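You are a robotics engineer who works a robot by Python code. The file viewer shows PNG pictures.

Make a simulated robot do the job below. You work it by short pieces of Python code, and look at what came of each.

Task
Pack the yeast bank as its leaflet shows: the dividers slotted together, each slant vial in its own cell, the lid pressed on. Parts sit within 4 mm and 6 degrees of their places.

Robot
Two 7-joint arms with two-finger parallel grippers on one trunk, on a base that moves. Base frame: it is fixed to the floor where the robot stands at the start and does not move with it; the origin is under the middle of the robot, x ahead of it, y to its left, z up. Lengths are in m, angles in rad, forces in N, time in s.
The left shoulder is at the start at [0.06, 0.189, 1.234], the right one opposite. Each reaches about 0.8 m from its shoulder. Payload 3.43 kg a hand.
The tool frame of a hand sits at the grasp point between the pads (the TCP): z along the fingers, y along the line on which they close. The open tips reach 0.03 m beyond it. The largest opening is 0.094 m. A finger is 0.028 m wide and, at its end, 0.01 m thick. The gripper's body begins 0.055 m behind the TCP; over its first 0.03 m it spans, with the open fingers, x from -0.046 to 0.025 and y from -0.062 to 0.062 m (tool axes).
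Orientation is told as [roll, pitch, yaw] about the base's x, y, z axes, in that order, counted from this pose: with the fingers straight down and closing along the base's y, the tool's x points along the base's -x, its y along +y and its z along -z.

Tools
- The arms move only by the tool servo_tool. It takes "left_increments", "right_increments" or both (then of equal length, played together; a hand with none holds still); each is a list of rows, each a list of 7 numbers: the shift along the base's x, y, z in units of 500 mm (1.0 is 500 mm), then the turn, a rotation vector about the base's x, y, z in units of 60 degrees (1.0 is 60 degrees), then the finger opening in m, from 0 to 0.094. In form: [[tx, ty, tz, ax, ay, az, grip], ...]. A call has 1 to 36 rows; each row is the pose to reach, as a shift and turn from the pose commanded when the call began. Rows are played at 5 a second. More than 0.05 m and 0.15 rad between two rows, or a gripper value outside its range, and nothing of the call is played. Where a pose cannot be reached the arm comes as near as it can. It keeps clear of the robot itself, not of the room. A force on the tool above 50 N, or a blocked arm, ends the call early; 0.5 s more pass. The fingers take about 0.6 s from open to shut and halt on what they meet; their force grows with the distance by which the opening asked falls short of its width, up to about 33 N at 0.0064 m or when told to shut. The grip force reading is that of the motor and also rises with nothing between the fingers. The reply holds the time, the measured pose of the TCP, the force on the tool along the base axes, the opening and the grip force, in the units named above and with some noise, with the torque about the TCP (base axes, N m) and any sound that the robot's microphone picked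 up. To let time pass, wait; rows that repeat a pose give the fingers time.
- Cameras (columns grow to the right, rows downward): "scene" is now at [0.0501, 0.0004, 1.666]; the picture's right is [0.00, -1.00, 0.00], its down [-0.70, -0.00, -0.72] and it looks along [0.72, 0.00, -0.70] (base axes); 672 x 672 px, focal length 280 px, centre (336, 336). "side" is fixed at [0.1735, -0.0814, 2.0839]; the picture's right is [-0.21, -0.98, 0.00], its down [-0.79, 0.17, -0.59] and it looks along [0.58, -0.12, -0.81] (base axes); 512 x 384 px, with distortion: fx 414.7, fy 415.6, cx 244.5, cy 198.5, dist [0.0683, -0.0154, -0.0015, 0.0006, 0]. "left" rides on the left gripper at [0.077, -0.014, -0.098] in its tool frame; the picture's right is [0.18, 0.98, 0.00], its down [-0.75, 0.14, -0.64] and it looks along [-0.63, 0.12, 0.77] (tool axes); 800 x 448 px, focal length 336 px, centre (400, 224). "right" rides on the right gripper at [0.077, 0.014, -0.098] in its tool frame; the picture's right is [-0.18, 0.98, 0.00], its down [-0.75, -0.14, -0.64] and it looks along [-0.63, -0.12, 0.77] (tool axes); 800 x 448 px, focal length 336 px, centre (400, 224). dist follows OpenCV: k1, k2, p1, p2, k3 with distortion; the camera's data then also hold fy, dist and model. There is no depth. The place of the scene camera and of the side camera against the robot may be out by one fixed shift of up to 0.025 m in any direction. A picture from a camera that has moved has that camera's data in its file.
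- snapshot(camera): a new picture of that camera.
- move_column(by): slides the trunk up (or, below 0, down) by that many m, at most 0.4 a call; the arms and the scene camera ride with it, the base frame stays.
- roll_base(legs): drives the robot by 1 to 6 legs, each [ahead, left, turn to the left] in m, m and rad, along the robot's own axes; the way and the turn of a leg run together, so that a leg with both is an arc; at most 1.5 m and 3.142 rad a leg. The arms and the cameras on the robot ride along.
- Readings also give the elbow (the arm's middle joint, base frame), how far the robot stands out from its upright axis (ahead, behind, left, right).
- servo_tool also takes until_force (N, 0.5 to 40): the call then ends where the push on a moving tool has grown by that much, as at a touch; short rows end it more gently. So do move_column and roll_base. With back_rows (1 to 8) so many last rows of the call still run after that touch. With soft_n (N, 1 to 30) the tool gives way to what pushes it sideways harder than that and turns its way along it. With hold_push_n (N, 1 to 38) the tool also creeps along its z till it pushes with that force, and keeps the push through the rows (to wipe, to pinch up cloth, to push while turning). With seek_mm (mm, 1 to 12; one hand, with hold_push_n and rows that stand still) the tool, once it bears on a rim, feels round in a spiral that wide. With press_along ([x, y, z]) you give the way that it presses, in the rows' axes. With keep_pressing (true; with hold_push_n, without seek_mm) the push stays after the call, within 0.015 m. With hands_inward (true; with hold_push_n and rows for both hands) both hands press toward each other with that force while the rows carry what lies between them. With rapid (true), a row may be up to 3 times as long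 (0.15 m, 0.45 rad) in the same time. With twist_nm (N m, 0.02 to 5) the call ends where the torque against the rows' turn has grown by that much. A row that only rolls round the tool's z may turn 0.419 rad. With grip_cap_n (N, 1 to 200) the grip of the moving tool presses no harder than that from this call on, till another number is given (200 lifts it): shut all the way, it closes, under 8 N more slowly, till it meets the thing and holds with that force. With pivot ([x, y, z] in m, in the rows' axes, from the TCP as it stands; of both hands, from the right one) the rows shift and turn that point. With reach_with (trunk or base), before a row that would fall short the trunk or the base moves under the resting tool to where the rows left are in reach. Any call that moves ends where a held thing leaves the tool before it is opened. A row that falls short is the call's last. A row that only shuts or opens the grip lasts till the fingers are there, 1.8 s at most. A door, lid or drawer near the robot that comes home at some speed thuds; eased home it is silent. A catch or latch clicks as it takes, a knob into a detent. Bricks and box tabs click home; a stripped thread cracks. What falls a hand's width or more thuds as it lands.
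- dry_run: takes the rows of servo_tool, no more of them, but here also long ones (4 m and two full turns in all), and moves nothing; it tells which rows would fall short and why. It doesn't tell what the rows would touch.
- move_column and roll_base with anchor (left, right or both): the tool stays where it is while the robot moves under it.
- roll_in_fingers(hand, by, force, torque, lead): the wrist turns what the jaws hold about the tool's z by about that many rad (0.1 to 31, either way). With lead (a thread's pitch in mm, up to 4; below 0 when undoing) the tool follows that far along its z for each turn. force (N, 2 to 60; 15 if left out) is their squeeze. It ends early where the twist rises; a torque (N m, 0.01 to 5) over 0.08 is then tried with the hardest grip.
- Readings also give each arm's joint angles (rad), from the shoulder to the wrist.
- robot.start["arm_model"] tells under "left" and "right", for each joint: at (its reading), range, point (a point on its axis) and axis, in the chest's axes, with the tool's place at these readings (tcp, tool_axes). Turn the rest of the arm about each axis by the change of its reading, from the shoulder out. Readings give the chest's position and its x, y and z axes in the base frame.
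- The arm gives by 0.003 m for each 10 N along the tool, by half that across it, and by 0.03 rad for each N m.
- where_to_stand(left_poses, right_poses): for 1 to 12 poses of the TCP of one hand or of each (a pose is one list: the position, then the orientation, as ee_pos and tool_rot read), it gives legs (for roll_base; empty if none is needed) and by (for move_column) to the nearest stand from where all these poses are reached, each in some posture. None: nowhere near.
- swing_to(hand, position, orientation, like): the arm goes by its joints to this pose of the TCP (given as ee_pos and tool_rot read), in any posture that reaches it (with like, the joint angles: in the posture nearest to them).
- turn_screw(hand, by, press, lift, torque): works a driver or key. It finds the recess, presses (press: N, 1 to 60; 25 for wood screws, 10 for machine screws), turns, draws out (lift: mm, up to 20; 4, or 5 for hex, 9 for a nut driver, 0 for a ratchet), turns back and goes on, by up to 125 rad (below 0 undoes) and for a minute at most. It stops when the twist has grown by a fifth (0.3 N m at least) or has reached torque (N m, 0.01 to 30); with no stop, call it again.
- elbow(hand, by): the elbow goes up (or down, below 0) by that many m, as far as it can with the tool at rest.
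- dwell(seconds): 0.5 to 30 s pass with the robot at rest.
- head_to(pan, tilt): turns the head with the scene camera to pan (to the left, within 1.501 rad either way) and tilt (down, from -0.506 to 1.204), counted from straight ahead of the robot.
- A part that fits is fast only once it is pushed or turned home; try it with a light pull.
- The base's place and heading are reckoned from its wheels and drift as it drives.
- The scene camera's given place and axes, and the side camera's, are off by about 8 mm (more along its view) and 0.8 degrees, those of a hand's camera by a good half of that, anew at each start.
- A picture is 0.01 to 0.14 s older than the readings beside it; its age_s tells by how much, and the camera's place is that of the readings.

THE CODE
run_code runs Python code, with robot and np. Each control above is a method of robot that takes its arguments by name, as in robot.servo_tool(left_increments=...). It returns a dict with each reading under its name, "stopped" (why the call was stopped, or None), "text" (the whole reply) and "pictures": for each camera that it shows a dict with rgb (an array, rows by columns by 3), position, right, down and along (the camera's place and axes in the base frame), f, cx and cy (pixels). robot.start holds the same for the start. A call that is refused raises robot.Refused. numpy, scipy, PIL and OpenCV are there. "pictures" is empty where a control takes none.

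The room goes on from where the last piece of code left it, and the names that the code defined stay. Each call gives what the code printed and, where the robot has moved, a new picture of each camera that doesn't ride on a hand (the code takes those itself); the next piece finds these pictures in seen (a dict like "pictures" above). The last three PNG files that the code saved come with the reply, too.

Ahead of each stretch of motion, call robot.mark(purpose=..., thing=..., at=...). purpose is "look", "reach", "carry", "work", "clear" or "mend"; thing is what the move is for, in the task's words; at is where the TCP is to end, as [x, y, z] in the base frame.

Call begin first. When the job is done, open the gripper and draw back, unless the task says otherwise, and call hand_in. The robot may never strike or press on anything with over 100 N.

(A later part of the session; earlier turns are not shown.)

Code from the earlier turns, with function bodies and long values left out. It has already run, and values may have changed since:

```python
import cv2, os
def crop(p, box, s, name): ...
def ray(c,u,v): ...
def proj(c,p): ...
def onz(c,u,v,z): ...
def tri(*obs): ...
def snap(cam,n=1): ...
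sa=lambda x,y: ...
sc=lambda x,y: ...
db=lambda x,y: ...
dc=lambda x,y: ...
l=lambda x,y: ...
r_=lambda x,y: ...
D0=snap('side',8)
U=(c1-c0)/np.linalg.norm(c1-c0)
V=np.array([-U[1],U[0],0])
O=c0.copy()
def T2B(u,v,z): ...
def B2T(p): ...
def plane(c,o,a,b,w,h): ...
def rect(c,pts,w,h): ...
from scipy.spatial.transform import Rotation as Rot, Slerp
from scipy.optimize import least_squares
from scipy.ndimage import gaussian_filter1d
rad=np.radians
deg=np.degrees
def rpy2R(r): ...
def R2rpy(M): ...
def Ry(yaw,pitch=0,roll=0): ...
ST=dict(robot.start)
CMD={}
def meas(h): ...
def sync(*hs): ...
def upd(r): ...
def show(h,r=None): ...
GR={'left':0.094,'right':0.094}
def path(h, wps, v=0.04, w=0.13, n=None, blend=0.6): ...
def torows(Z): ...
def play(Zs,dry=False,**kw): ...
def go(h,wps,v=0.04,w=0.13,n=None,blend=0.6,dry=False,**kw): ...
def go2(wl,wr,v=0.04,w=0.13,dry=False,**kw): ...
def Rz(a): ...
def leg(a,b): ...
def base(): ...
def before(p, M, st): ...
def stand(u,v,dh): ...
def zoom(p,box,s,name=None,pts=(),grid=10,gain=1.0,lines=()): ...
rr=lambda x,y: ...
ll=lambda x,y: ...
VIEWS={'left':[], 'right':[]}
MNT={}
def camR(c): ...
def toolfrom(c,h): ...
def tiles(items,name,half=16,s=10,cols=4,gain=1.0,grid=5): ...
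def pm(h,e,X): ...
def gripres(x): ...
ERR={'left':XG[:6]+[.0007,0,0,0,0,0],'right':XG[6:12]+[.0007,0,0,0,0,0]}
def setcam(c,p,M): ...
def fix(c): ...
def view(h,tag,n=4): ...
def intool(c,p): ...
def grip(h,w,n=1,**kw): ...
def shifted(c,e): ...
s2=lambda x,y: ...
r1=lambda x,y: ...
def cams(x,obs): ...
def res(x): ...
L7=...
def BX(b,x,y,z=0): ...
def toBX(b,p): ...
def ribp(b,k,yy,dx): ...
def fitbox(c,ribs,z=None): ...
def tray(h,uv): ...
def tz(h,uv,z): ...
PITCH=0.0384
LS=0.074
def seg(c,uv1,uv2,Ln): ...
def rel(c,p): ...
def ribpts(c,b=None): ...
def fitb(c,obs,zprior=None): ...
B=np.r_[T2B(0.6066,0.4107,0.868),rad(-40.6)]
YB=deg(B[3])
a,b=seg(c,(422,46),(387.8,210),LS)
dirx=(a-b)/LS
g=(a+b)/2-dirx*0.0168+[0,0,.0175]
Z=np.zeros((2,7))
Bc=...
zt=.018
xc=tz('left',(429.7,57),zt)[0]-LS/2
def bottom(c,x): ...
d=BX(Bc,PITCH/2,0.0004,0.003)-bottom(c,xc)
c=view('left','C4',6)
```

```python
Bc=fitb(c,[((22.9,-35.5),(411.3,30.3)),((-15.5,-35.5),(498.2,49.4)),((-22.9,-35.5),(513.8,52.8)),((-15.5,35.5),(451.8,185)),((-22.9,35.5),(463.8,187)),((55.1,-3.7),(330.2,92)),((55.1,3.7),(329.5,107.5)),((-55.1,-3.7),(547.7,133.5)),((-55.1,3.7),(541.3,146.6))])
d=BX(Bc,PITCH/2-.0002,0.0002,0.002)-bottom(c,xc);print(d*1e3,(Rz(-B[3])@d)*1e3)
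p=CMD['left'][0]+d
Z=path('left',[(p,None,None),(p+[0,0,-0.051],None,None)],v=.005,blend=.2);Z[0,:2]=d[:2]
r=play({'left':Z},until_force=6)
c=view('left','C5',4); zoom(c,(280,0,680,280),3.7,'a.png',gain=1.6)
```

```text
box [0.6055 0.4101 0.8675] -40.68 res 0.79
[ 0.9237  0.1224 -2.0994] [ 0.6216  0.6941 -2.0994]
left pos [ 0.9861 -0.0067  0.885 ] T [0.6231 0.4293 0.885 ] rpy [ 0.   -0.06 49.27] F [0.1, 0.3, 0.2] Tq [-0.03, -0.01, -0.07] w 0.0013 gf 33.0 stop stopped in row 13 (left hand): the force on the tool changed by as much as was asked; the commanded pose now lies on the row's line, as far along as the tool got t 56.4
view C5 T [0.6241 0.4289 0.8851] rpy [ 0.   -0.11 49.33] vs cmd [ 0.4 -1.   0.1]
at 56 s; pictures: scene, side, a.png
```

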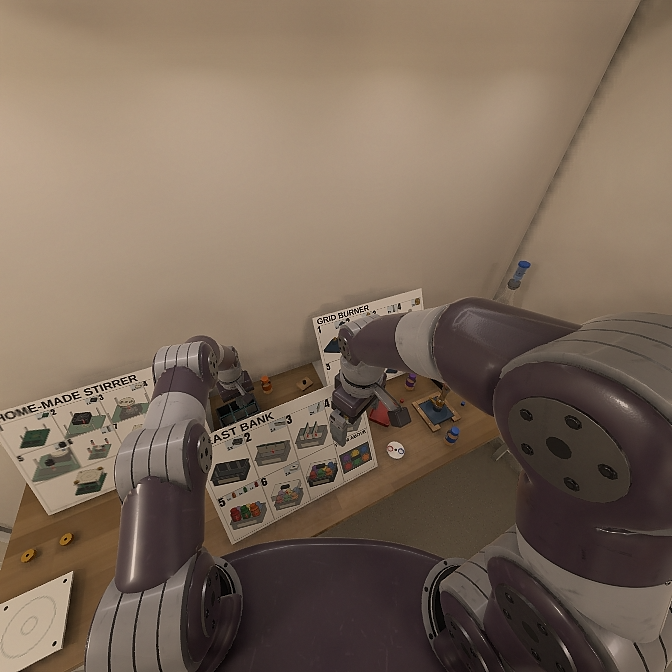

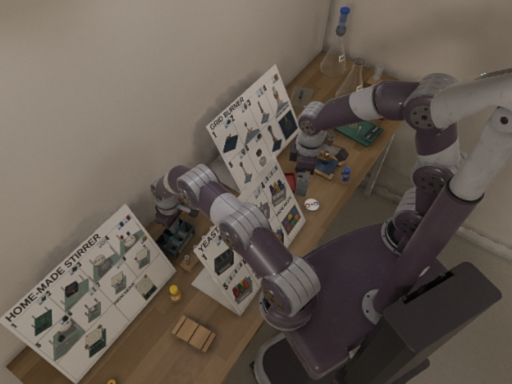

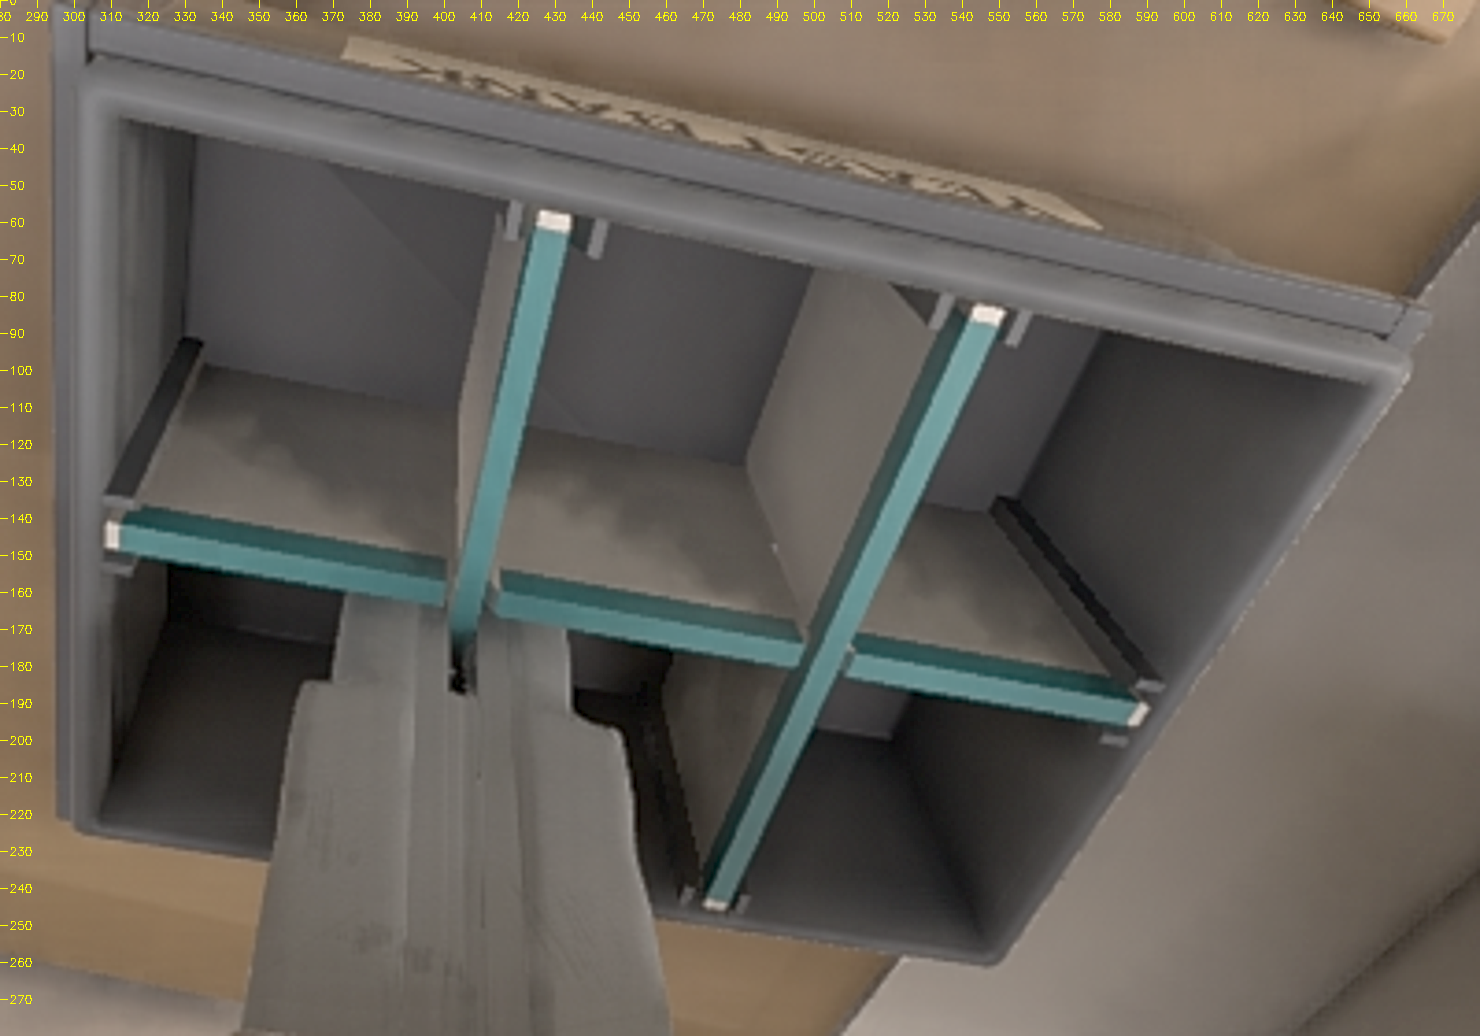

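```python
Bc=fitb(c,[((22.9,-35.5),(419,59.5)),((15.5,-35.5),(441.5,64.5)),((-15.5,-35.5),(534.5,84)),((-22.9,-35.5),(555,88.7)),((-15.5,35.5),(466,241.6)),((-22.9,35.5),(480.8,244)),((55.1,-3.7),(312,135.2)),((55.1,3.7),(311.6,153.7)),((-55.1,-3.7),(590.5,185.3)),((-55.1,3.7),(581,199.7))])
robot.mark(purpose='clear',thing='second short divider',at=list(map(float,CMD['left'][0]+[0,0,.04])))
grip('left',0.016)
gy=T2B(0.4417,0.2783,0.945)
robot.mark(purpose='reach',thing='yellow slant vial',at=[float(gy[0]),float(gy[1]),0.905])
p=CMD['left'][0]
wps=[(p+[0,0,.03],None,None),(p+[0,0,.065],None,None),(T2B(0.57,0.365,0.995),None,0.04),(T2B(0.44,0.335,0.995),Ry(32),0.055),(gy+[0,0,.025],Ry(30),None),(gy,None,None)]
Z=path('left',wps,v=.03,blend=.5)
for z in Z:
    M=Rot.from_rotvec(z[3:6]).as_matrix()@CMD['left'][1];print(B2T(p+z[:3]),B2T(p+z[:3]+M@MNT['left'][0]))
play({'left':Z}); c=view('left','D0')
zoom(c,(300,30,520,240),6,'a.png')
```

```text
box [0.6064 0.4104 0.8675] -40.96 res 0.86
left pos [ 0.9862 -0.0071  0.8847] T [0.6234 0.4291 0.8847] rpy [ 0.   -0.06 49.27] F [0.5, -0.2, -0.2] Tq [0.03, -0.02, -0.05] w 0.0165 gf 0.0 stop None t 57.0
[0.6231 0.4293 0.8946] [0.6455 0.3544 0.9927]
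[0.6231 0.4292 0.915 ] [0.6454 0.3544 1.0131]
[0.6211 0.4269 0.9423] [0.6435 0.352  1.0404]
[0.6099 0.4133 0.9608] [0.6322 0.3384 1.0589]
[0.5938 0.3938 0.9748] [0.6161 0.3189 1.073 ]
[0.5768 0.3747 0.9879] [0.5989 0.2998 1.0861]
[0.5542 0.362  0.9945] [0.5737 0.2863 1.0926]
[0.5263 0.3549 0.995 ] [0.5409 0.2782 1.0931]
[0.4979 0.3484 0.995 ] [0.5075 0.2709 1.0932]
[0.4697 0.3417 0.995 ] [0.4742 0.2638 1.0931]
[0.4466 0.3315 0.9928] [0.4467 0.2535 1.091 ]
[0.4409 0.3094 0.9836] [0.4389 0.2314 1.0818]
[0.4415 0.2863 0.9697] [0.4383 0.2084 1.0679]
[0.4417 0.2793 0.9539] [0.4382 0.2014 1.0521]
[0.4417 0.2783 0.945 ] [0.4381 0.2003 1.0432]
left pos [0.7513 0.0204 0.9435] T [0.4425 0.2768 0.9435] rpy [-0.11 -0.17 30.02] F [0.6, 0.1, -0.4] Tq [-0.01, 0.05, 0.02] w 0.0544 gf 0.0 stop None t 60.3
view D0 T [0.4421 0.277  0.944 ] rpy [-0.16 -0.17 30.01] vs cmd [-0.7 -1.2 -1. ]
at 60 s; pictures: scene, side, a.png
```

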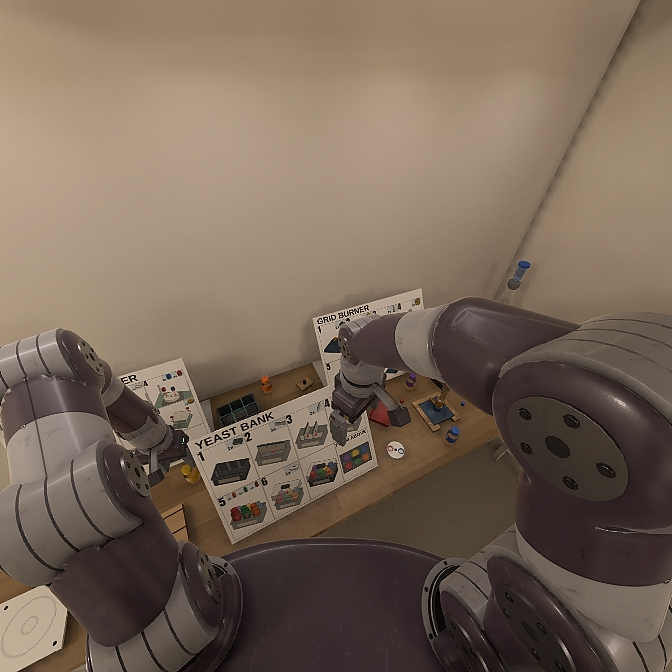

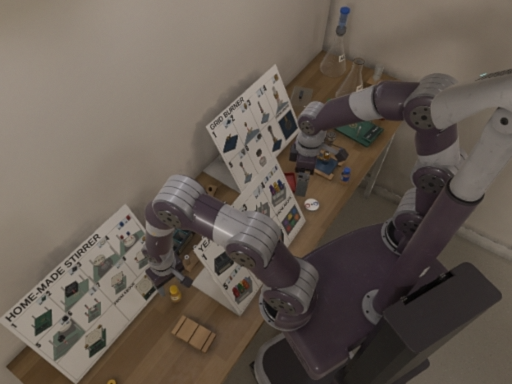

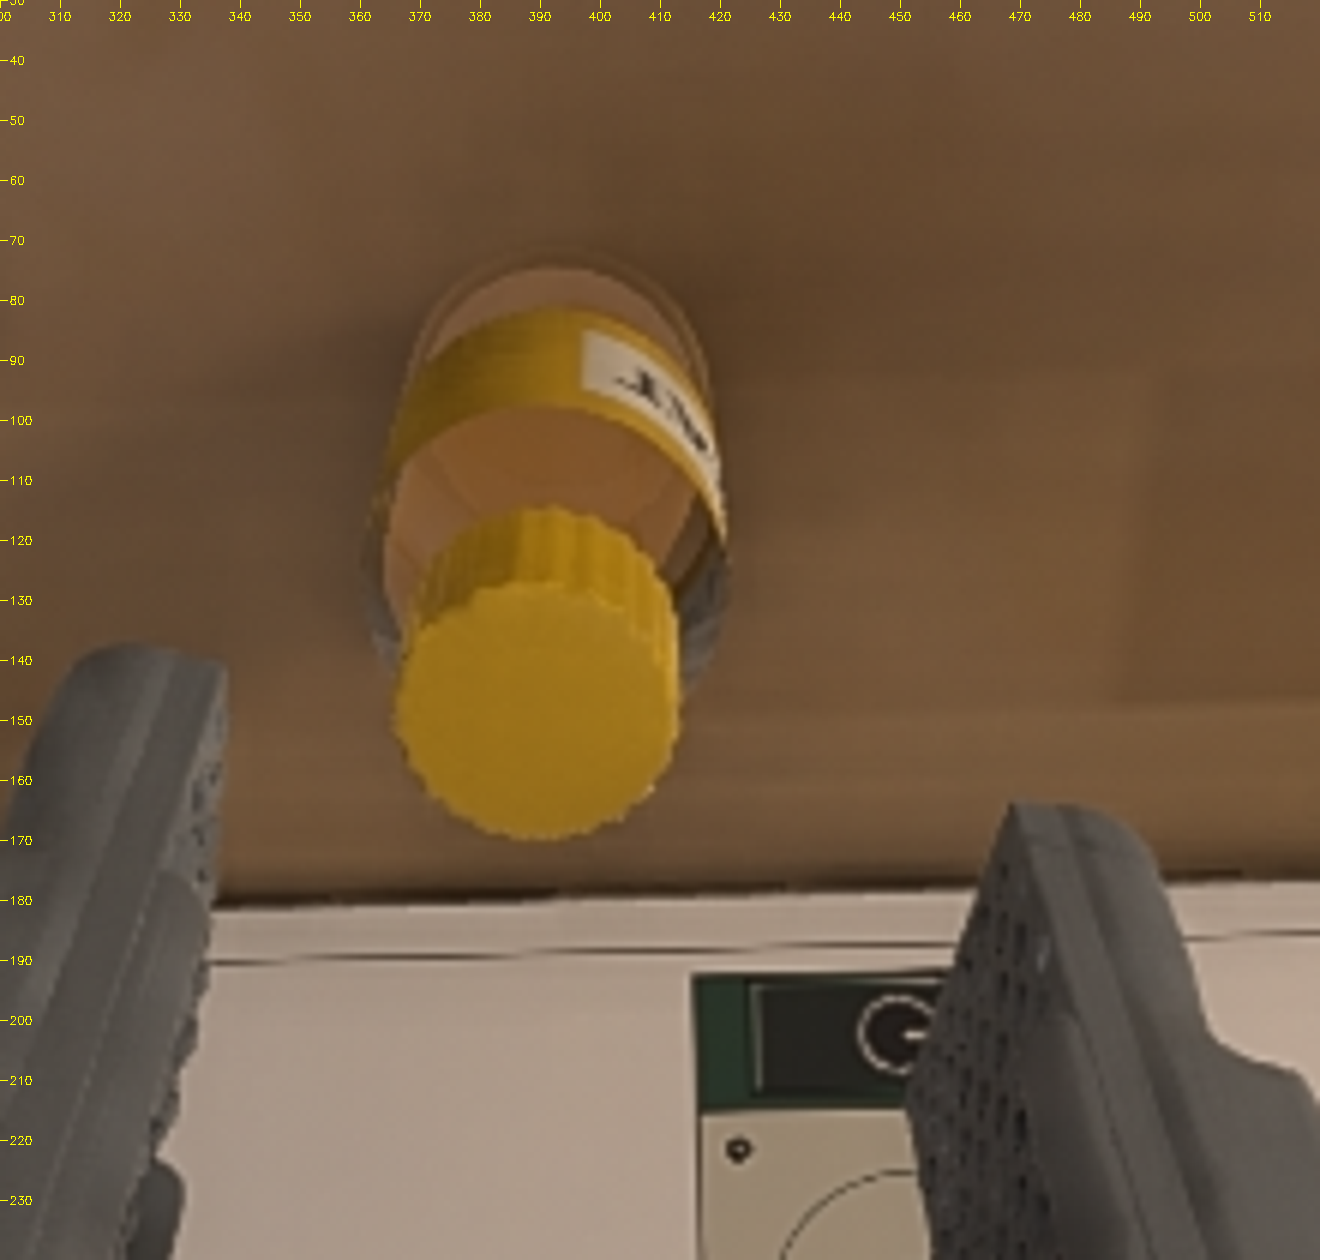

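```python
def circ(P2):
    P2=np.array(P2)[:,:2];m=P2.mean(0)
    s=least_squares(lambda x:(np.linalg.norm(P2-x[:2],axis=1)-x[2])*1e3,[*m,.012],loss='soft_l1',f_scale=.3,x_scale=.001);return s.x,np.median(np.abs(s.fun))
def capfit(c,guess,z,r0=0.012,span=85):
    cen=np.array([guess[0],guess[1],z]);r=r0
    im=c['rgb'].astype(np.float32); ch=im/(im.sum(2,keepdims=True)+15)
    for it,wd in enumerate((.007,.003,.002)):
        a0=np.arctan2(*(cen-c['position'])[1::-1]);pts=[]
        for a in a0+rad(np.linspace(-span,span,60)):
            rs=np.linspace(r-wd,r+wd,61);Pp=cen+rs[:,None]*[np.cos(a),np.sin(a),0];uv=(proj(c,Pp)-.5).astype(np.float32)
            v=cv2.remap(ch,uv[None,:,0],uv[None,:,1],cv2.INTER_LINEAR)[0]; w=cv2.remap(im,uv[None,:,0],uv[None,:,1],cv2.INTER_LINEAR)[0]
            g=np.linalg.norm(gaussian_filter1d(w,.0003/(rs[1]-rs[0]),axis=0,order=1),axis=1)/255+(it==0)*np.linalg.norm(gaussian_filter1d(v,.0003/(rs[1]-rs[0]),axis=0,order=1),axis=1)
            pts.append(Pp[np.argmax(g)])
        x,e=circ(pts);cen[:2]=x[:2];r=x[2]
    return cen,r,e
def ring(c,cen,r,col=(0,255,0)):
    q=proj(c,np.array(cen)+r*np.stack([np.cos(np.linspace(0,2*np.pi,37)),np.sin(np.linspace(0,2*np.pi,37)),np.zeros(37)],1));return [(q[i],q[i+1],col) for i in range(0,36,2)]
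for z in (.883,.888,.893):
    cen,r,e=capfit(c,onz(c,389.5,149,z),z);print(z,B2T(cen),r,e)
x,e=circ([onz(c,*uv,.822) for uv in [(369,88),(375,78.5),(383,73.2),(393,71.3),(403,73.4),(412,80.5),(418,91)]]);print('base',B2T([*x[:2],0]),x[2])
for z in (.838,.842): x,e=circ([onz(c,*uv,z) for uv in [(367,96),(374,87.5),(383,82.7),(393,81.3),(403,83.5),(412,89.5),(418,98)]]);print('band lo',B2T([*x[:2],z]),x[2])
for z in (.858,.862): x,e=circ([onz(c,*uv,z) for uv in [(362.3,118),(367,107.5),(378,99.7),(391,97.5),(403,99.7),(413,106.5),(420.7,120)]]);print('band hi',B2T([*x[:2],z]),x[2])
for z in (.872,.876): x,e=circ([onz(c,*uv,z) for uv in [(369.5,128),(375,120),(383,115.5),(392,114.3),(401,116.5),(408,121.5),(413,130)]]);print('cap lo',B2T([*x[:2],z]),x[2])
cen,r,e=capfit(c,onz(c,389.5,149,.888),.888)
zoom(c,(340,60,450,190),7,'a.png',lines=ring(c,cen,r))
for cc in VIEWS['left']:
    print(cc['tag'],proj(cc,cen).round(0),end=' ')
```

```text
0.883 [0.4472 0.2784 0.883 ] 0.012037521288791528 0.13337805808140857
0.888 [0.4475 0.2829 0.888 ] 0.011440123094049652 0.5655710035899174
0.893 [0.4472 0.28   0.893 ] 0.01114754153886569 0.5758416028974755
base [0.4467 0.274  0.    ] 0.016488610555957173
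band lo [0.4469 0.2758 0.838 ] 0.017297076665914186
band lo [0.4467 0.2742 0.842 ] 0.016953558709403842
band hi [0.4471 0.2777 0.858 ] 0.01716685760521457
band hi [0.4469 0.2759 0.862 ] 0.01678849740243588
cap lo [0.4467 0.2765 0.872 ] 0.012235606533169265
cap lo [0.4465 0.2746 0.876 ] 0.011943258012399077
A0 [231. -86.] A1 [ 112. -122.] A2 [-262. -218.] A3 [-569. -237.] A4 [-555. -230.] A5 [466. 306.] A6 [489. 349.] A7 [493. 369.] A8 [505. 433.] A9 [488. 354.] B0 [-101. -243.] B1 [-309. -348.] B2 [-305. -344.] B3 [ 961. -131.] B4 [1038. -155.] B5 [1226. -180.] B6 [1235. -192.] C0 [ 109. -196.] C1 [  49. -235.] C2 [  62. -223.] C3 [1095. -108.] C4 [1094.  -94.] C5 [1497. -118.] D0 [389. 162.]
at 60 s; pictures: a.png
```

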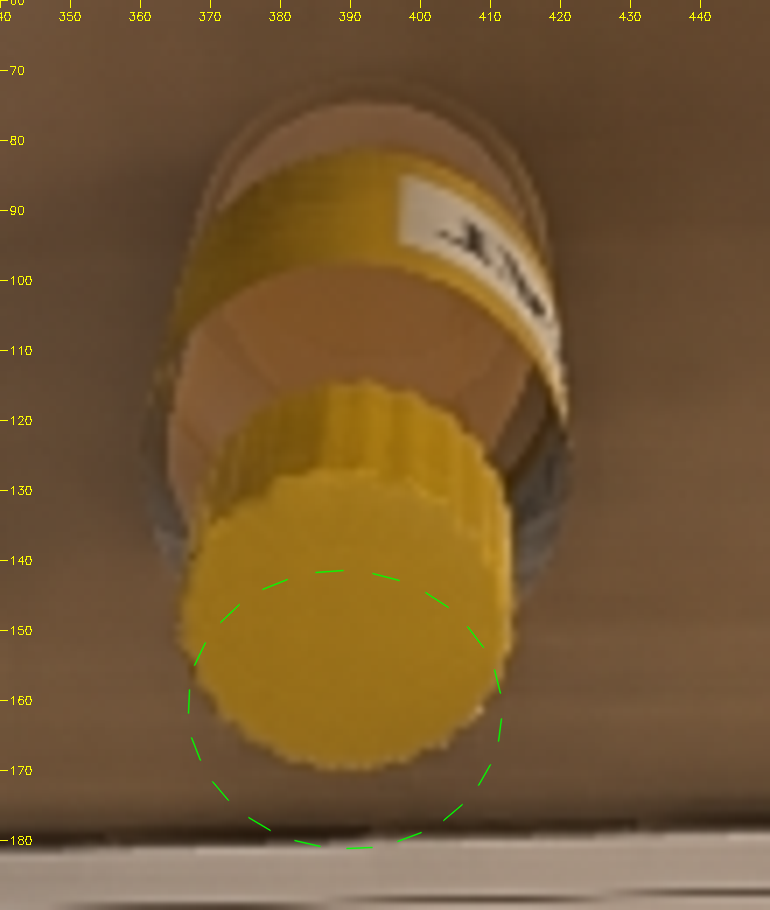

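```python
def capfit(c,guess,z,r0=0.0114,span=85):
    cen=np.array([guess[0],guess[1],z]);r=r0
    im=c['rgb'].astype(np.float32); ch=im/(im.sum(2,keepdims=True)+10)
    for it,wd in enumerate((.007,.003,.002)):
        a0=np.arctan2(*(cen-c['position'])[1::-1]);pts=[]
        u,v=proj(c,cen).astype(int); ref=np.median(ch[v-3:v+4,u-3:u+4].reshape(-1,3),0); ax=ref-1/3;ax-=ax.mean();ax/=np.linalg.norm(ax)
        for a in a0+rad(np.linspace(-span,span,60)):
            rs=np.linspace(r-wd,r+wd,81);Pp=cen+rs[:,None]*[np.cos(a),np.sin(a),0];uv=(proj(c,Pp)-.5).astype(np.float32)
            if it==0:
                w=cv2.remap(ch,uv[None,:,0],uv[None,:,1],cv2.INTER_LINEAR)[0];dd=np.linalg.norm(w-ref,axis=1);pts.append(Pp[np.argmax(dd>min(.08,dd.max()*.6))])
            else:
                w=cv2.remap(im,uv[None,:,0],uv[None,:,1],cv2.INTER_LINEAR)[0]@ax
                pts.append(Pp[np.argmin(gaussian_filter1d(w,.0004/(rs[1]-rs[0]),order=1))])
        x,e=circ(pts);cen[:2]=x[:2];r=float(np.clip(x[2],.009,.014))
    return cen,r,e
ZV=0.892
cen,r,e=capfit(c,onz(c,389.5,149,ZV),ZV);print(B2T(cen),r,e)
if e<.3 and abs(B2T(cen)[1]-.274)<.002:
    go('left',[(rel(c,cen+[0,0,.038]),None,None),(rel(c,cen+[0,0,.018]),None,0.04)],v=.015); c=view('left','D1')
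    cen,r,e=capfit(c,cen,ZV);print(B2T(cen),r,e,intool(c,cen))
    zoom(c,(320,70,490,240),7,'a.png',lines=ring(c,cen,r)+ring(c,cen-[0,0,.07],.0165))
```

```text
[0.4467 0.2736 0.892 ] 0.011292662196798595 0.05684922810990801
left pos [0.7517 0.0156 0.911 ] T [0.4462 0.2738 0.911 ] rpy [-0.29  0.17 30.08] F [-0.8, -0.2, 0.2] Tq [-0.02, 0.02, -0.02] w 0.0403 gf 0.0 stop None t 61.7
view D1 T [0.4462 0.2739 0.9108] rpy [-0.34  0.23 30.06] vs cmd [-0.7 -0.7 -0.3]
[0.4459 0.274  0.892 ] 0.011262090635598196 0.09294960335107672 [-0.      0.0005  0.0188]
at 62 s; pictures: scene, side, a.png
```

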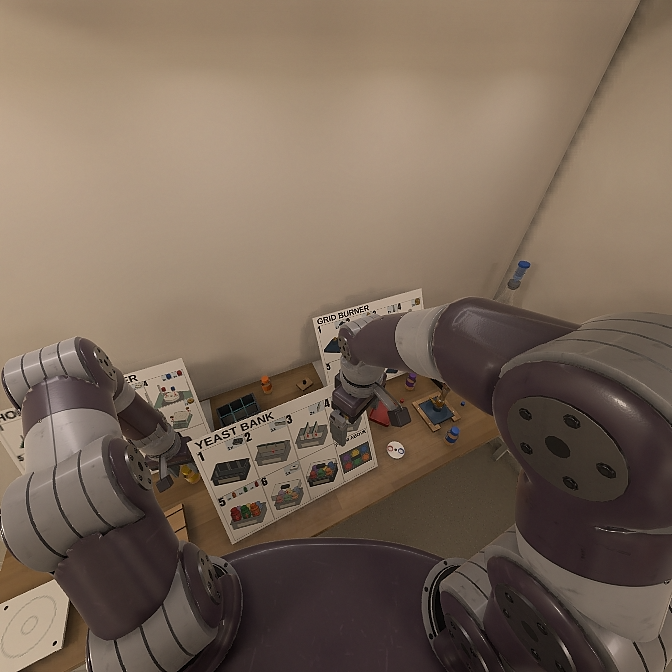

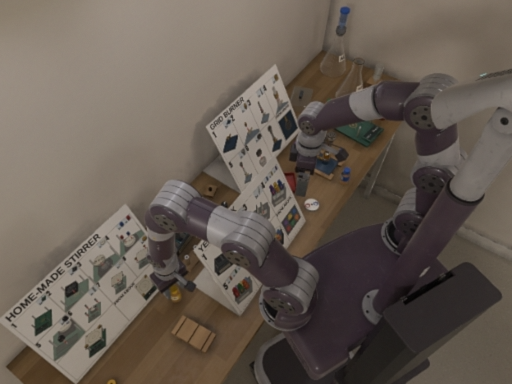

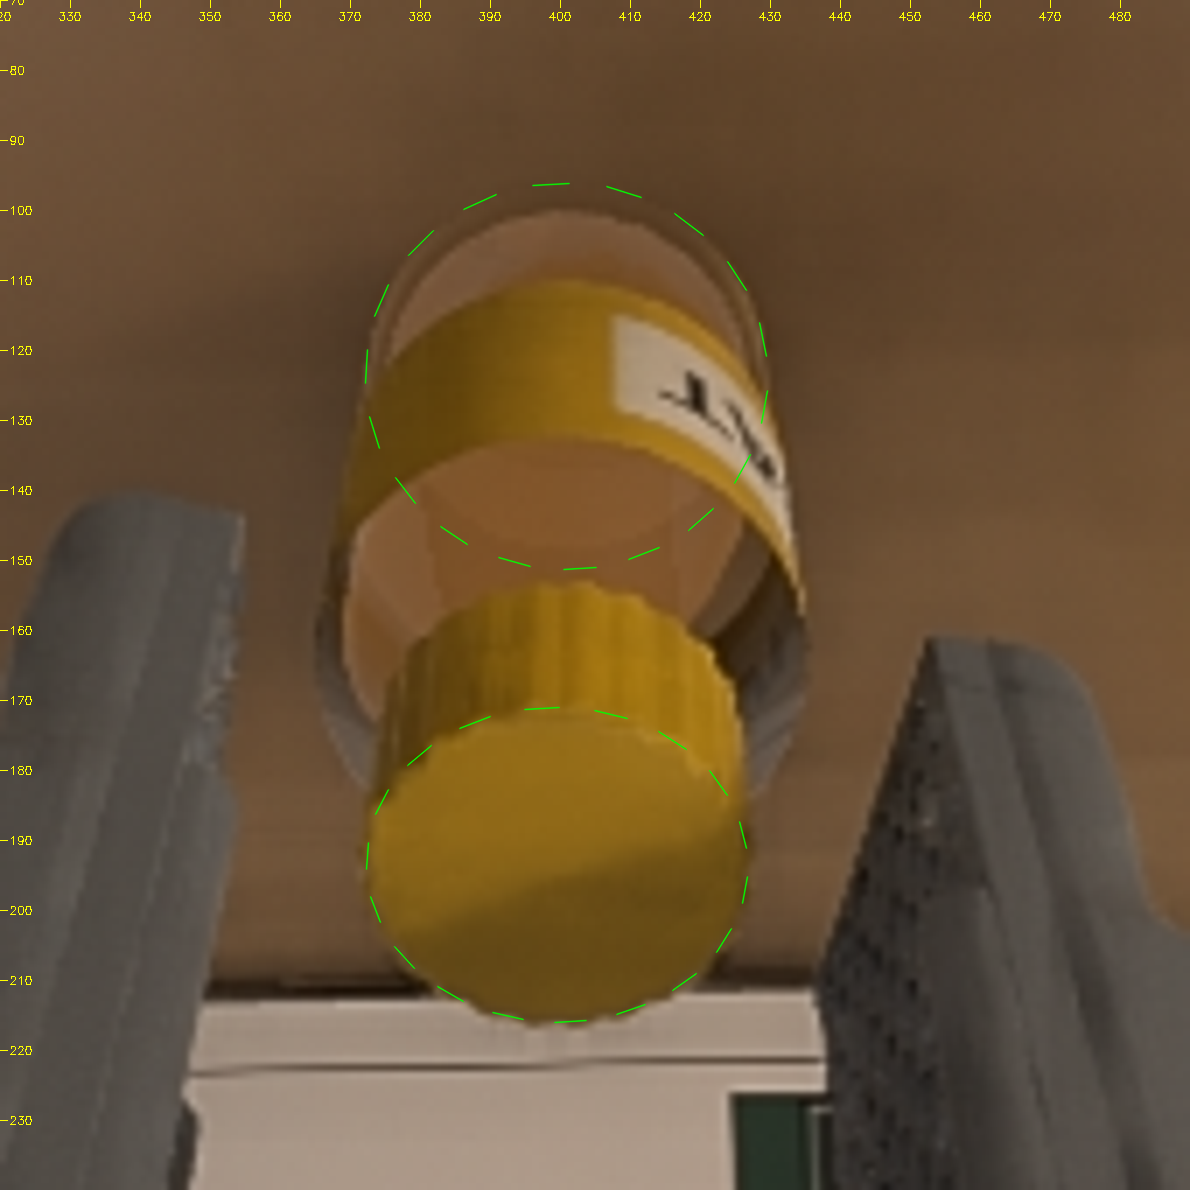

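```python
from scipy.spatial import cKDTree
def quad(a,b,c_,d,n=60):
    a,b,c_,d=map(np.array,(a,b,c_,d));s,t=[x.reshape(-1,1) for x in np.meshgrid(np.linspace(0,1,n),np.linspace(0,1,n))]
    return (1-t)*((1-s)*a+s*b)+t*((1-s)*d+s*c_)
def cyl(u,v,r0,r1,z0,z1):
    a,t=[x.ravel() for x in np.meshgrid(np.linspace(0,6.28,24),np.linspace(0,1,16))];r=r0+(r1-r0)*t
    return np.vstack([np.stack([u+r*np.cos(a),v+r*np.sin(a),z0+(z1-z0)*t],1),[[u,v,z1]]])
def boxpts(x0,x1,y0,y1,z0,z1,n=6): return np.stack([g.ravel() for g in np.meshgrid(np.linspace(x0,x1,n),np.linspace(y0,y1,n),np.linspace(z0,z1,n))],1)
print('spacer',B2T(tri((L7,481.3,207),(D0,130+227/4,130+509/4),sa(173,640))[0]))
OB={'yeast':quad((.508,.074,.82),(.935,.081,.82),(.935,.232,1.082),(.505,.226,1.082)),
'strut':np.vstack([quad((u,.27,.82),(u,.1,.82),(u,.19,1.02),(u,.19,1.02),25) for u in (.58,.86)]),
'stirrer':quad((.08,.345,.82),(.514,.345,.82),(.514,.491,1.082),(.08,.491,1.082)),
'burnerleaf':quad((.905,.34,.82),(1.34,.34,.82),(1.34,.492,1.082),(.905,.492,1.082)),
'wall':quad((0,.54,.82),(1.9,.54,.82),(1.9,.54,1.5),(0,.54,1.5),150),
'spacers':np.vstack([cyl(u,.315,.008,.008,.82,.885) for u in (.555,.6,.645,.69)]),
'orange':cyl(.716,.485,.017,.012,.82,.892)}
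TREES={}
def retree():
    TREES.clear();TREES.update({k:cKDTree(v) for k,v in OB.items()})
retree()
VIAL=cyl(0,0,.0165,.0165,.018,.089)
def handpts(h,w,held=None):
    f=boxpts(-.015,.015,w/2,w/2+.011,.008,.031,4);f2=boxpts(-.015,.015,w/2,w/2+.018,-.055,.008,5)
    cam=MNT[h][0]+boxpts(-.017,.017,-.017,.017,-.028,.008,4)@MNT[h][1].T
    o=[f,f*[1,-1,1],f2,f2*[1,-1,1],boxpts(-.046,.025,-.05,.05,-.125,-.055,9),cam,boxpts(.03,.08,-.02,.02,-.14,-.115,4),cyl(0,0,.045,.05,-.125,-.25)]
    if held is not None:o.append(held)
    return np.vstack(o)
def clear(h,Z,held=None,skip=(),quiet=False):
    p0,M0=CMD[h];Z2=np.vstack([np.r_[np.zeros(6),GR[h]],Z]);Z2=np.vstack([Z2,(Z2[1:]+Z2[:-1])/2]);best={}
    for i,z in enumerate(Z2):
        M=Rot.from_rotvec(z[3:6]).as_matrix()@M0;X=handpts(h,z[6] if held is None else .023,held)@M.T+p0+z[:3]-O;X=np.stack([X@U,X@V,X[:,2]],1)
        for k,t in TREES.items():
            if k in skip: continue
            d=t.query(X,distance_upper_bound=.08)[0].min()
            if d<best.get(k,(.08,))[0]:best[k]=(round(float(d),3),i if i<=len(Z) else i-len(Z)-.5)
    if not quiet: print('clear',h,best)
    return min([v[0] for v in best.values()]+[.08])
grip('left',0,grip_cap_n=20);c=view('left','D2')
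cen,r,e=capfit(c,cen,ZV,span=50);print(r,e,intool(c,cen))
zoom(c,(320,70,490,240),5,'b.png',lines=ring(c,cen,r)+ring(c,cen-[0,0,.07],.0165))
CELL={'purple':(-.0386,.0194),'yellow':(0,.0194),'blue':(.0386,.0194),'red':(-.0386,-.0194),'green':(0,-.0194),'orange':(.0386,-.0194)}
B=np.r_[T2B(0.606,0.4104,0.868),rad(-40.7)];YB=deg(B[3])
tgt=BX(B,*CELL['yellow']);p=CMD['left'][0]
wps=[(p+[0,0,.04],None,None),(T2B(0.45,0.35,1.01),None,None),(T2B(0.55,0.37,1.015),Ry(42),None),([*tgt[:2],1.0],Ry(YB+90),None),([*tgt[:2],0.972],None,None)]
Z=path('left',wps,v=.03,blend=.5)
if clear('left',Z,VIAL)>.018 and ST['left_gripper_width']>.018:
    robot.mark(purpose='carry',thing='yellow slant vial',at=[float(tgt[0]),float(tgt[1]),0.914])
    play({'left':Z});c=view('left','D3',6);zoom(c,(270,0,540,230),5.5,'a.png',gain=1.6,pts=ribpts(c),lines=ring(c,c['p']+c['M']@[0,0,.0888],.0165))
```

```text
spacer [0.5509 0.3165 0.8647]
left pos [0.7519 0.0145 0.909 ] T [0.4472 0.2732 0.909 ] rpy [-0.11  0.11 30.02] F [-0.8, -0.1, 0.0] Tq [0.01, 0.0, 0.0] w 0.0219 gf 16.5 stop None t 62.6
view D2 T [0.4475 0.2732 0.9093] rpy [-0.18  0.07 29.99] vs cmd [-0.5 -2.1 -1.7]
0.011117850896612443 0.10843859551121302 [ 0.0003 -0.0001  0.0173]
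clear left {'yeast': (0.027, 2), 'stirrer': (0.021, 8.5), 'spacers': (0.051, 9), 'wall': (0.059, 14)}
left pos [0.9742 0.0062 0.9746] T [0.6055 0.4294 0.9746] rpy [ 0.    0.06 49.39] F [0.3, 1.1, -0.6] Tq [0.02, -0.01, 0.02] w 0.0218 gf 19.5 stop None t 66.0
view D3 T [0.6053 0.4292 0.9732] rpy [-0.03  0.   49.36] vs cmd [ 0.6 -1.3  1.2]
at 66 s; pictures: scene, side, b.png, a.png
```

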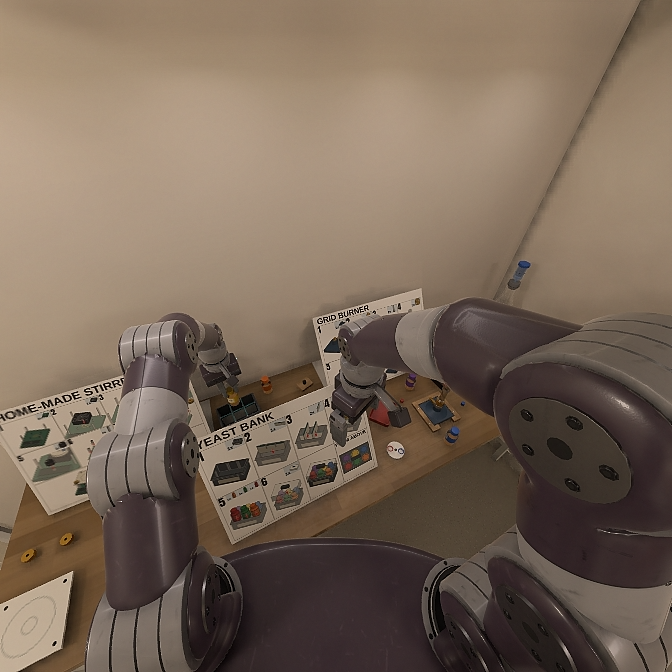

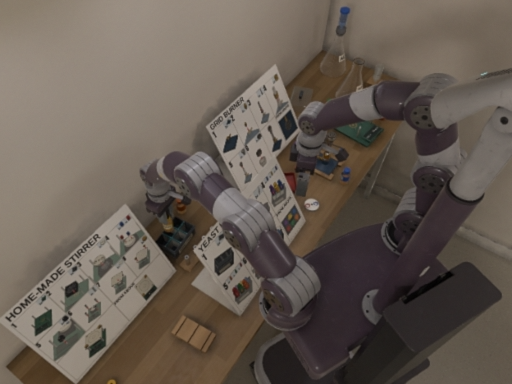

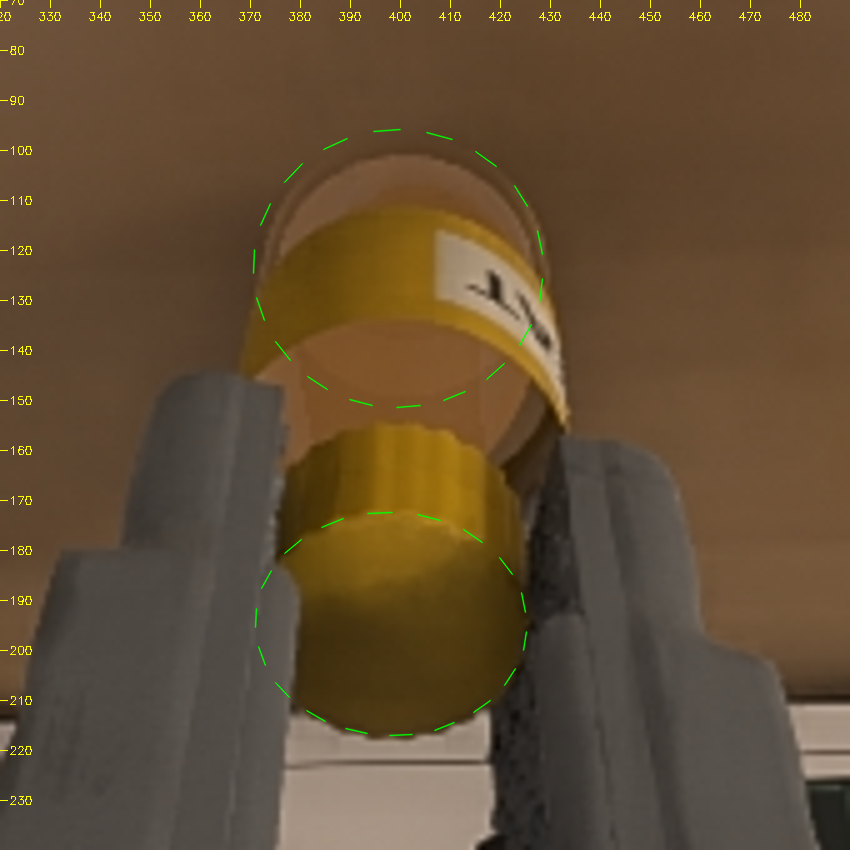

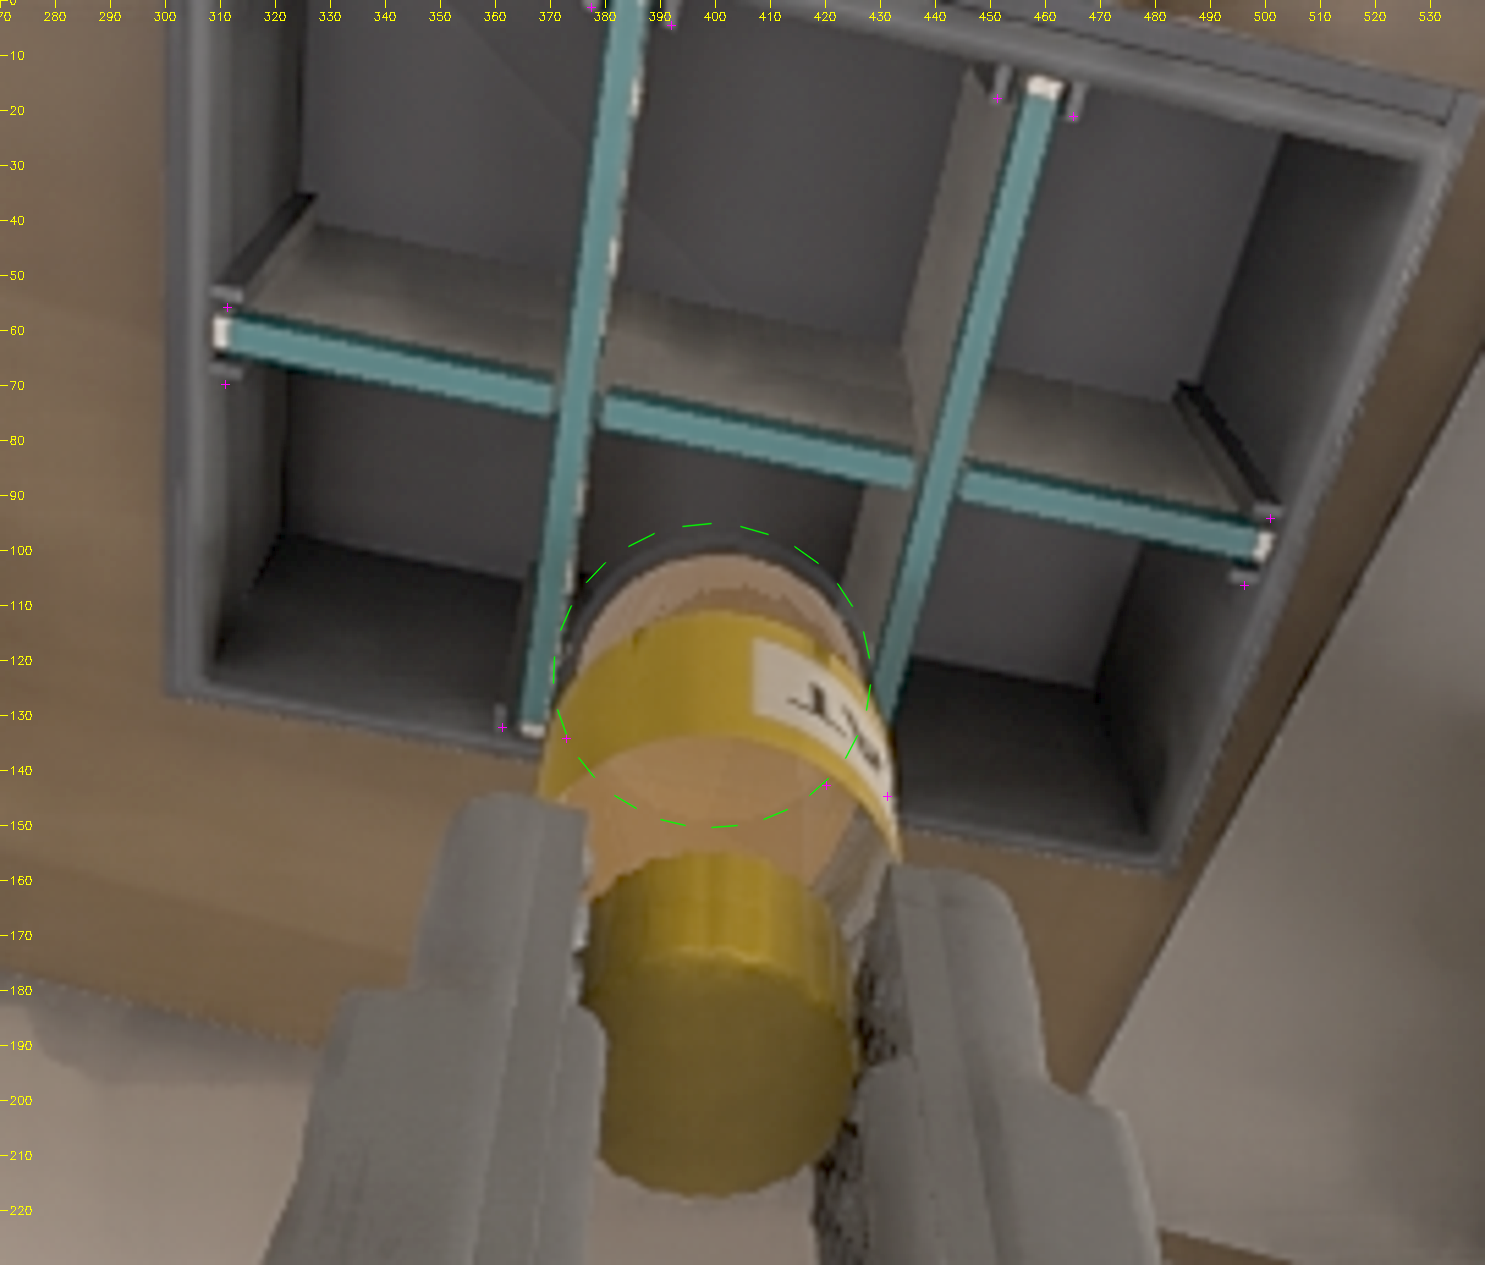

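```python
def autobox(c,b0=None,name=None,z=.868,quiet=False):
    b=np.array(B if b0 is None else b0,float);b[2]=z
    for it,wd in enumerate((15,4,3)):
        k=5;im=plane(c,BX(b,-.08,.06),Rz(b[3])@[.001/k,0,0],Rz(b[3])@[0,-.001/k,0],160*k,120*k);f=im.astype(float)
        Xs=np.arange(160*k)/k-80;Ys=60-np.arange(120*k)/k
        m=((f[...,1]-f[...,0])/(f[...,1]+5)>.16)&(np.abs(f[...,1]-f[...,2])/(f[...,1]+5)<.2)
        G=f[...,1]*m;top=np.percentile(G[m],80);W=np.clip((G/top-.55)/.3,0,1)
        A=[];y=[];tag=[]
        for x in [*range(-50,-23,4),*range(-14,15,4),*range(26,51,4)]:
            w=W[np.abs(Ys)<wd][:,np.abs(Xs-x)<2].mean(1)
            if 2<w.sum()/k<4: A.append([0,1,x]);y.append(w@Ys[np.abs(Ys)<wd]/w.sum());tag.append(0)
        for sx in (-1,1):
            for yy in [*range(-32,-5,4),*range(8,33,4)]:
                s_=np.abs(Xs-sx*19.2)<wd;w=W[np.abs(Ys-yy)<2][:,s_].mean(0)
                if 2<w.sum()/k<4: A.append([1,0,-yy]);y.append(w@Xs[s_]/w.sum()-sx*19.2);tag.append(sx)
        A=np.array(A,float);y=np.array(y);tag=np.array(tag)
        s=least_squares(lambda x:A@x-y,np.zeros(3),loss='soft_l1',f_scale=.3);x=s.x
        b[:3]=BX(b,x[0]/1e3,x[1]/1e3);b[3]+=x[2]
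    if not quiet: print('autobox',B2T(b[:3]),round(deg(b[3]),2),[(int((tag==t).sum()),round(float(-s.fun[tag==t].mean()),2) if (tag==t).any() else None) for t in (-1,0,1)],'rms',s.fun.std().round(2))
    return b
def boxlines(c,b):
    o=[]
    for p,q in [((-57,0),(57,0)),((-19.2,-37.6),(-19.2,37.6)),((19.2,-37.6),(19.2,37.6)),((-57,-37.6),(57,-37.6)),((-57,37.6),(57,37.6)),((-57,-37.6),(-57,37.6)),((57,-37.6),(57,37.6))]:
        o.append((proj(c,BX(b,p[0]/1e3,p[1]/1e3)),proj(c,BX(b,q[0]/1e3,q[1]/1e3)),(255,0,255)))
    return o
Bm=fitb(c,[((-15.5,-35.5),(452.2,15.3)),((-22.9,-35.5),(465.6,18.6)),((22.9,35.5),(361,130.3)),((55.1,-3.7),(311.3,53.3)),((55.1,3.7),(311.1,67.5)),((-55.1,-3.7),(500.4,92.8)),((-55.1,3.7),(496.2,104.7))])
Bc=autobox(c)
def vialbottom(c,zb=.088):
    # front arc of the agar disc, in the tool frame
    h=c['h'];im=c['rgb'].astype(np.float32);pts=[];a0=np.arctan2(MNT[h][0][1],MNT[h][0][0])
    for a in a0+rad(np.linspace(-62,62,40)):
        rs=np.linspace(.0115,.019,61);Pp=np.stack([rs*np.cos(a),rs*np.sin(a),0*rs+zb],1);uv=(proj(c,Pp@c['M'].T+c['p'])-.5).astype(np.float32)
        w=cv2.remap(im,uv[None,:,0],uv[None,:,1],cv2.INTER_LINEAR)[0]@[1,0,-.5];pts.append(Pp[np.argmin(gaussian_filter1d(w,3,order=1))])
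    pts=np.array(pts);s=least_squares(lambda x:(np.linalg.norm(pts[:,:2]-x,axis=1)-.0147)*1e3,[0,0],loss='soft_l1',f_scale=.2,x_scale=.001)
    return np.r_[s.x,zb],np.median(np.abs(s.fun))
print(vialbottom(c),vialbottom(VIEWS['left'][-3],.0888),intool(VIEWS['left'][-3],T2B(.4459,.274,.822)))
def lower(c,Bc,cell,vb,depth=.049):
    h=c['h'];d=BX(Bc,*CELL[cell],.005)-(c['p']+c['M']@vb);print('shift',(Rz(-Bc[3])@d*1e3).round(1))
    p=CMD[h][0]+d;n=max(2,int(np.ceil(abs(d[2])/.005)))
    Z=np.zeros((n+int(np.ceil((depth+.005)/.005)),7));Z[:,6]=GR[h];Z[:,:2]=d[:2]
    if np.linalg.norm(d[:2])>.003: Z[0,:2]*=.6
    Z[:,2]=np.linspace(0,d[2]-.005-depth,len(Z)+1)[1:]
    return play({h:Z},until_force=5)
if np.linalg.norm(Bm[:2]-Bc[:2])<.001:
    lower(c,Bc,'yellow',np.array([-.0005,.0005,.088]))
    c=view('left','D4');zoom(c,(220,0,620,280),3.7,'a.png',gain=1.6)
```

```text
box [0.6063 0.4094 0.8674] -40.93 res 0.59
autobox [0.6062 0.4094 0.868 ] -40.91 [(8, -0.31), (22, 0.0), (9, 0.28)] rms 0.2
(array([-0.0008,  0.0009,  0.088 ]), np.float64(0.03491559332567586)) (array([-0.0008,  0.0009,  0.0888]), np.float64(0.05694359352015604)) [-0.0004  0.0009  0.0887]
shift [ -0.7  -0.9 -12.2]
left pos [0.9722 0.0051 0.9132] T [0.605  0.4272 0.9132] rpy [ 0.    0.17 49.39] F [0.0, -0.6, 1.2] Tq [-0.01, 0.02, -0.02] w 0.0218 gf 19.2 stop stopped in row 14 (left hand): the force on the tool changed by as much as was asked; the commanded pose now lies on the row's line, as far along as the tool got t 69.3
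view D4 T [0.6049 0.4269 0.9135] rpy [ 0.01  0.15 49.36] vs cmd [-0.3 -0.1  0.3]
at 69 s; pictures: scene, side, a.png
```

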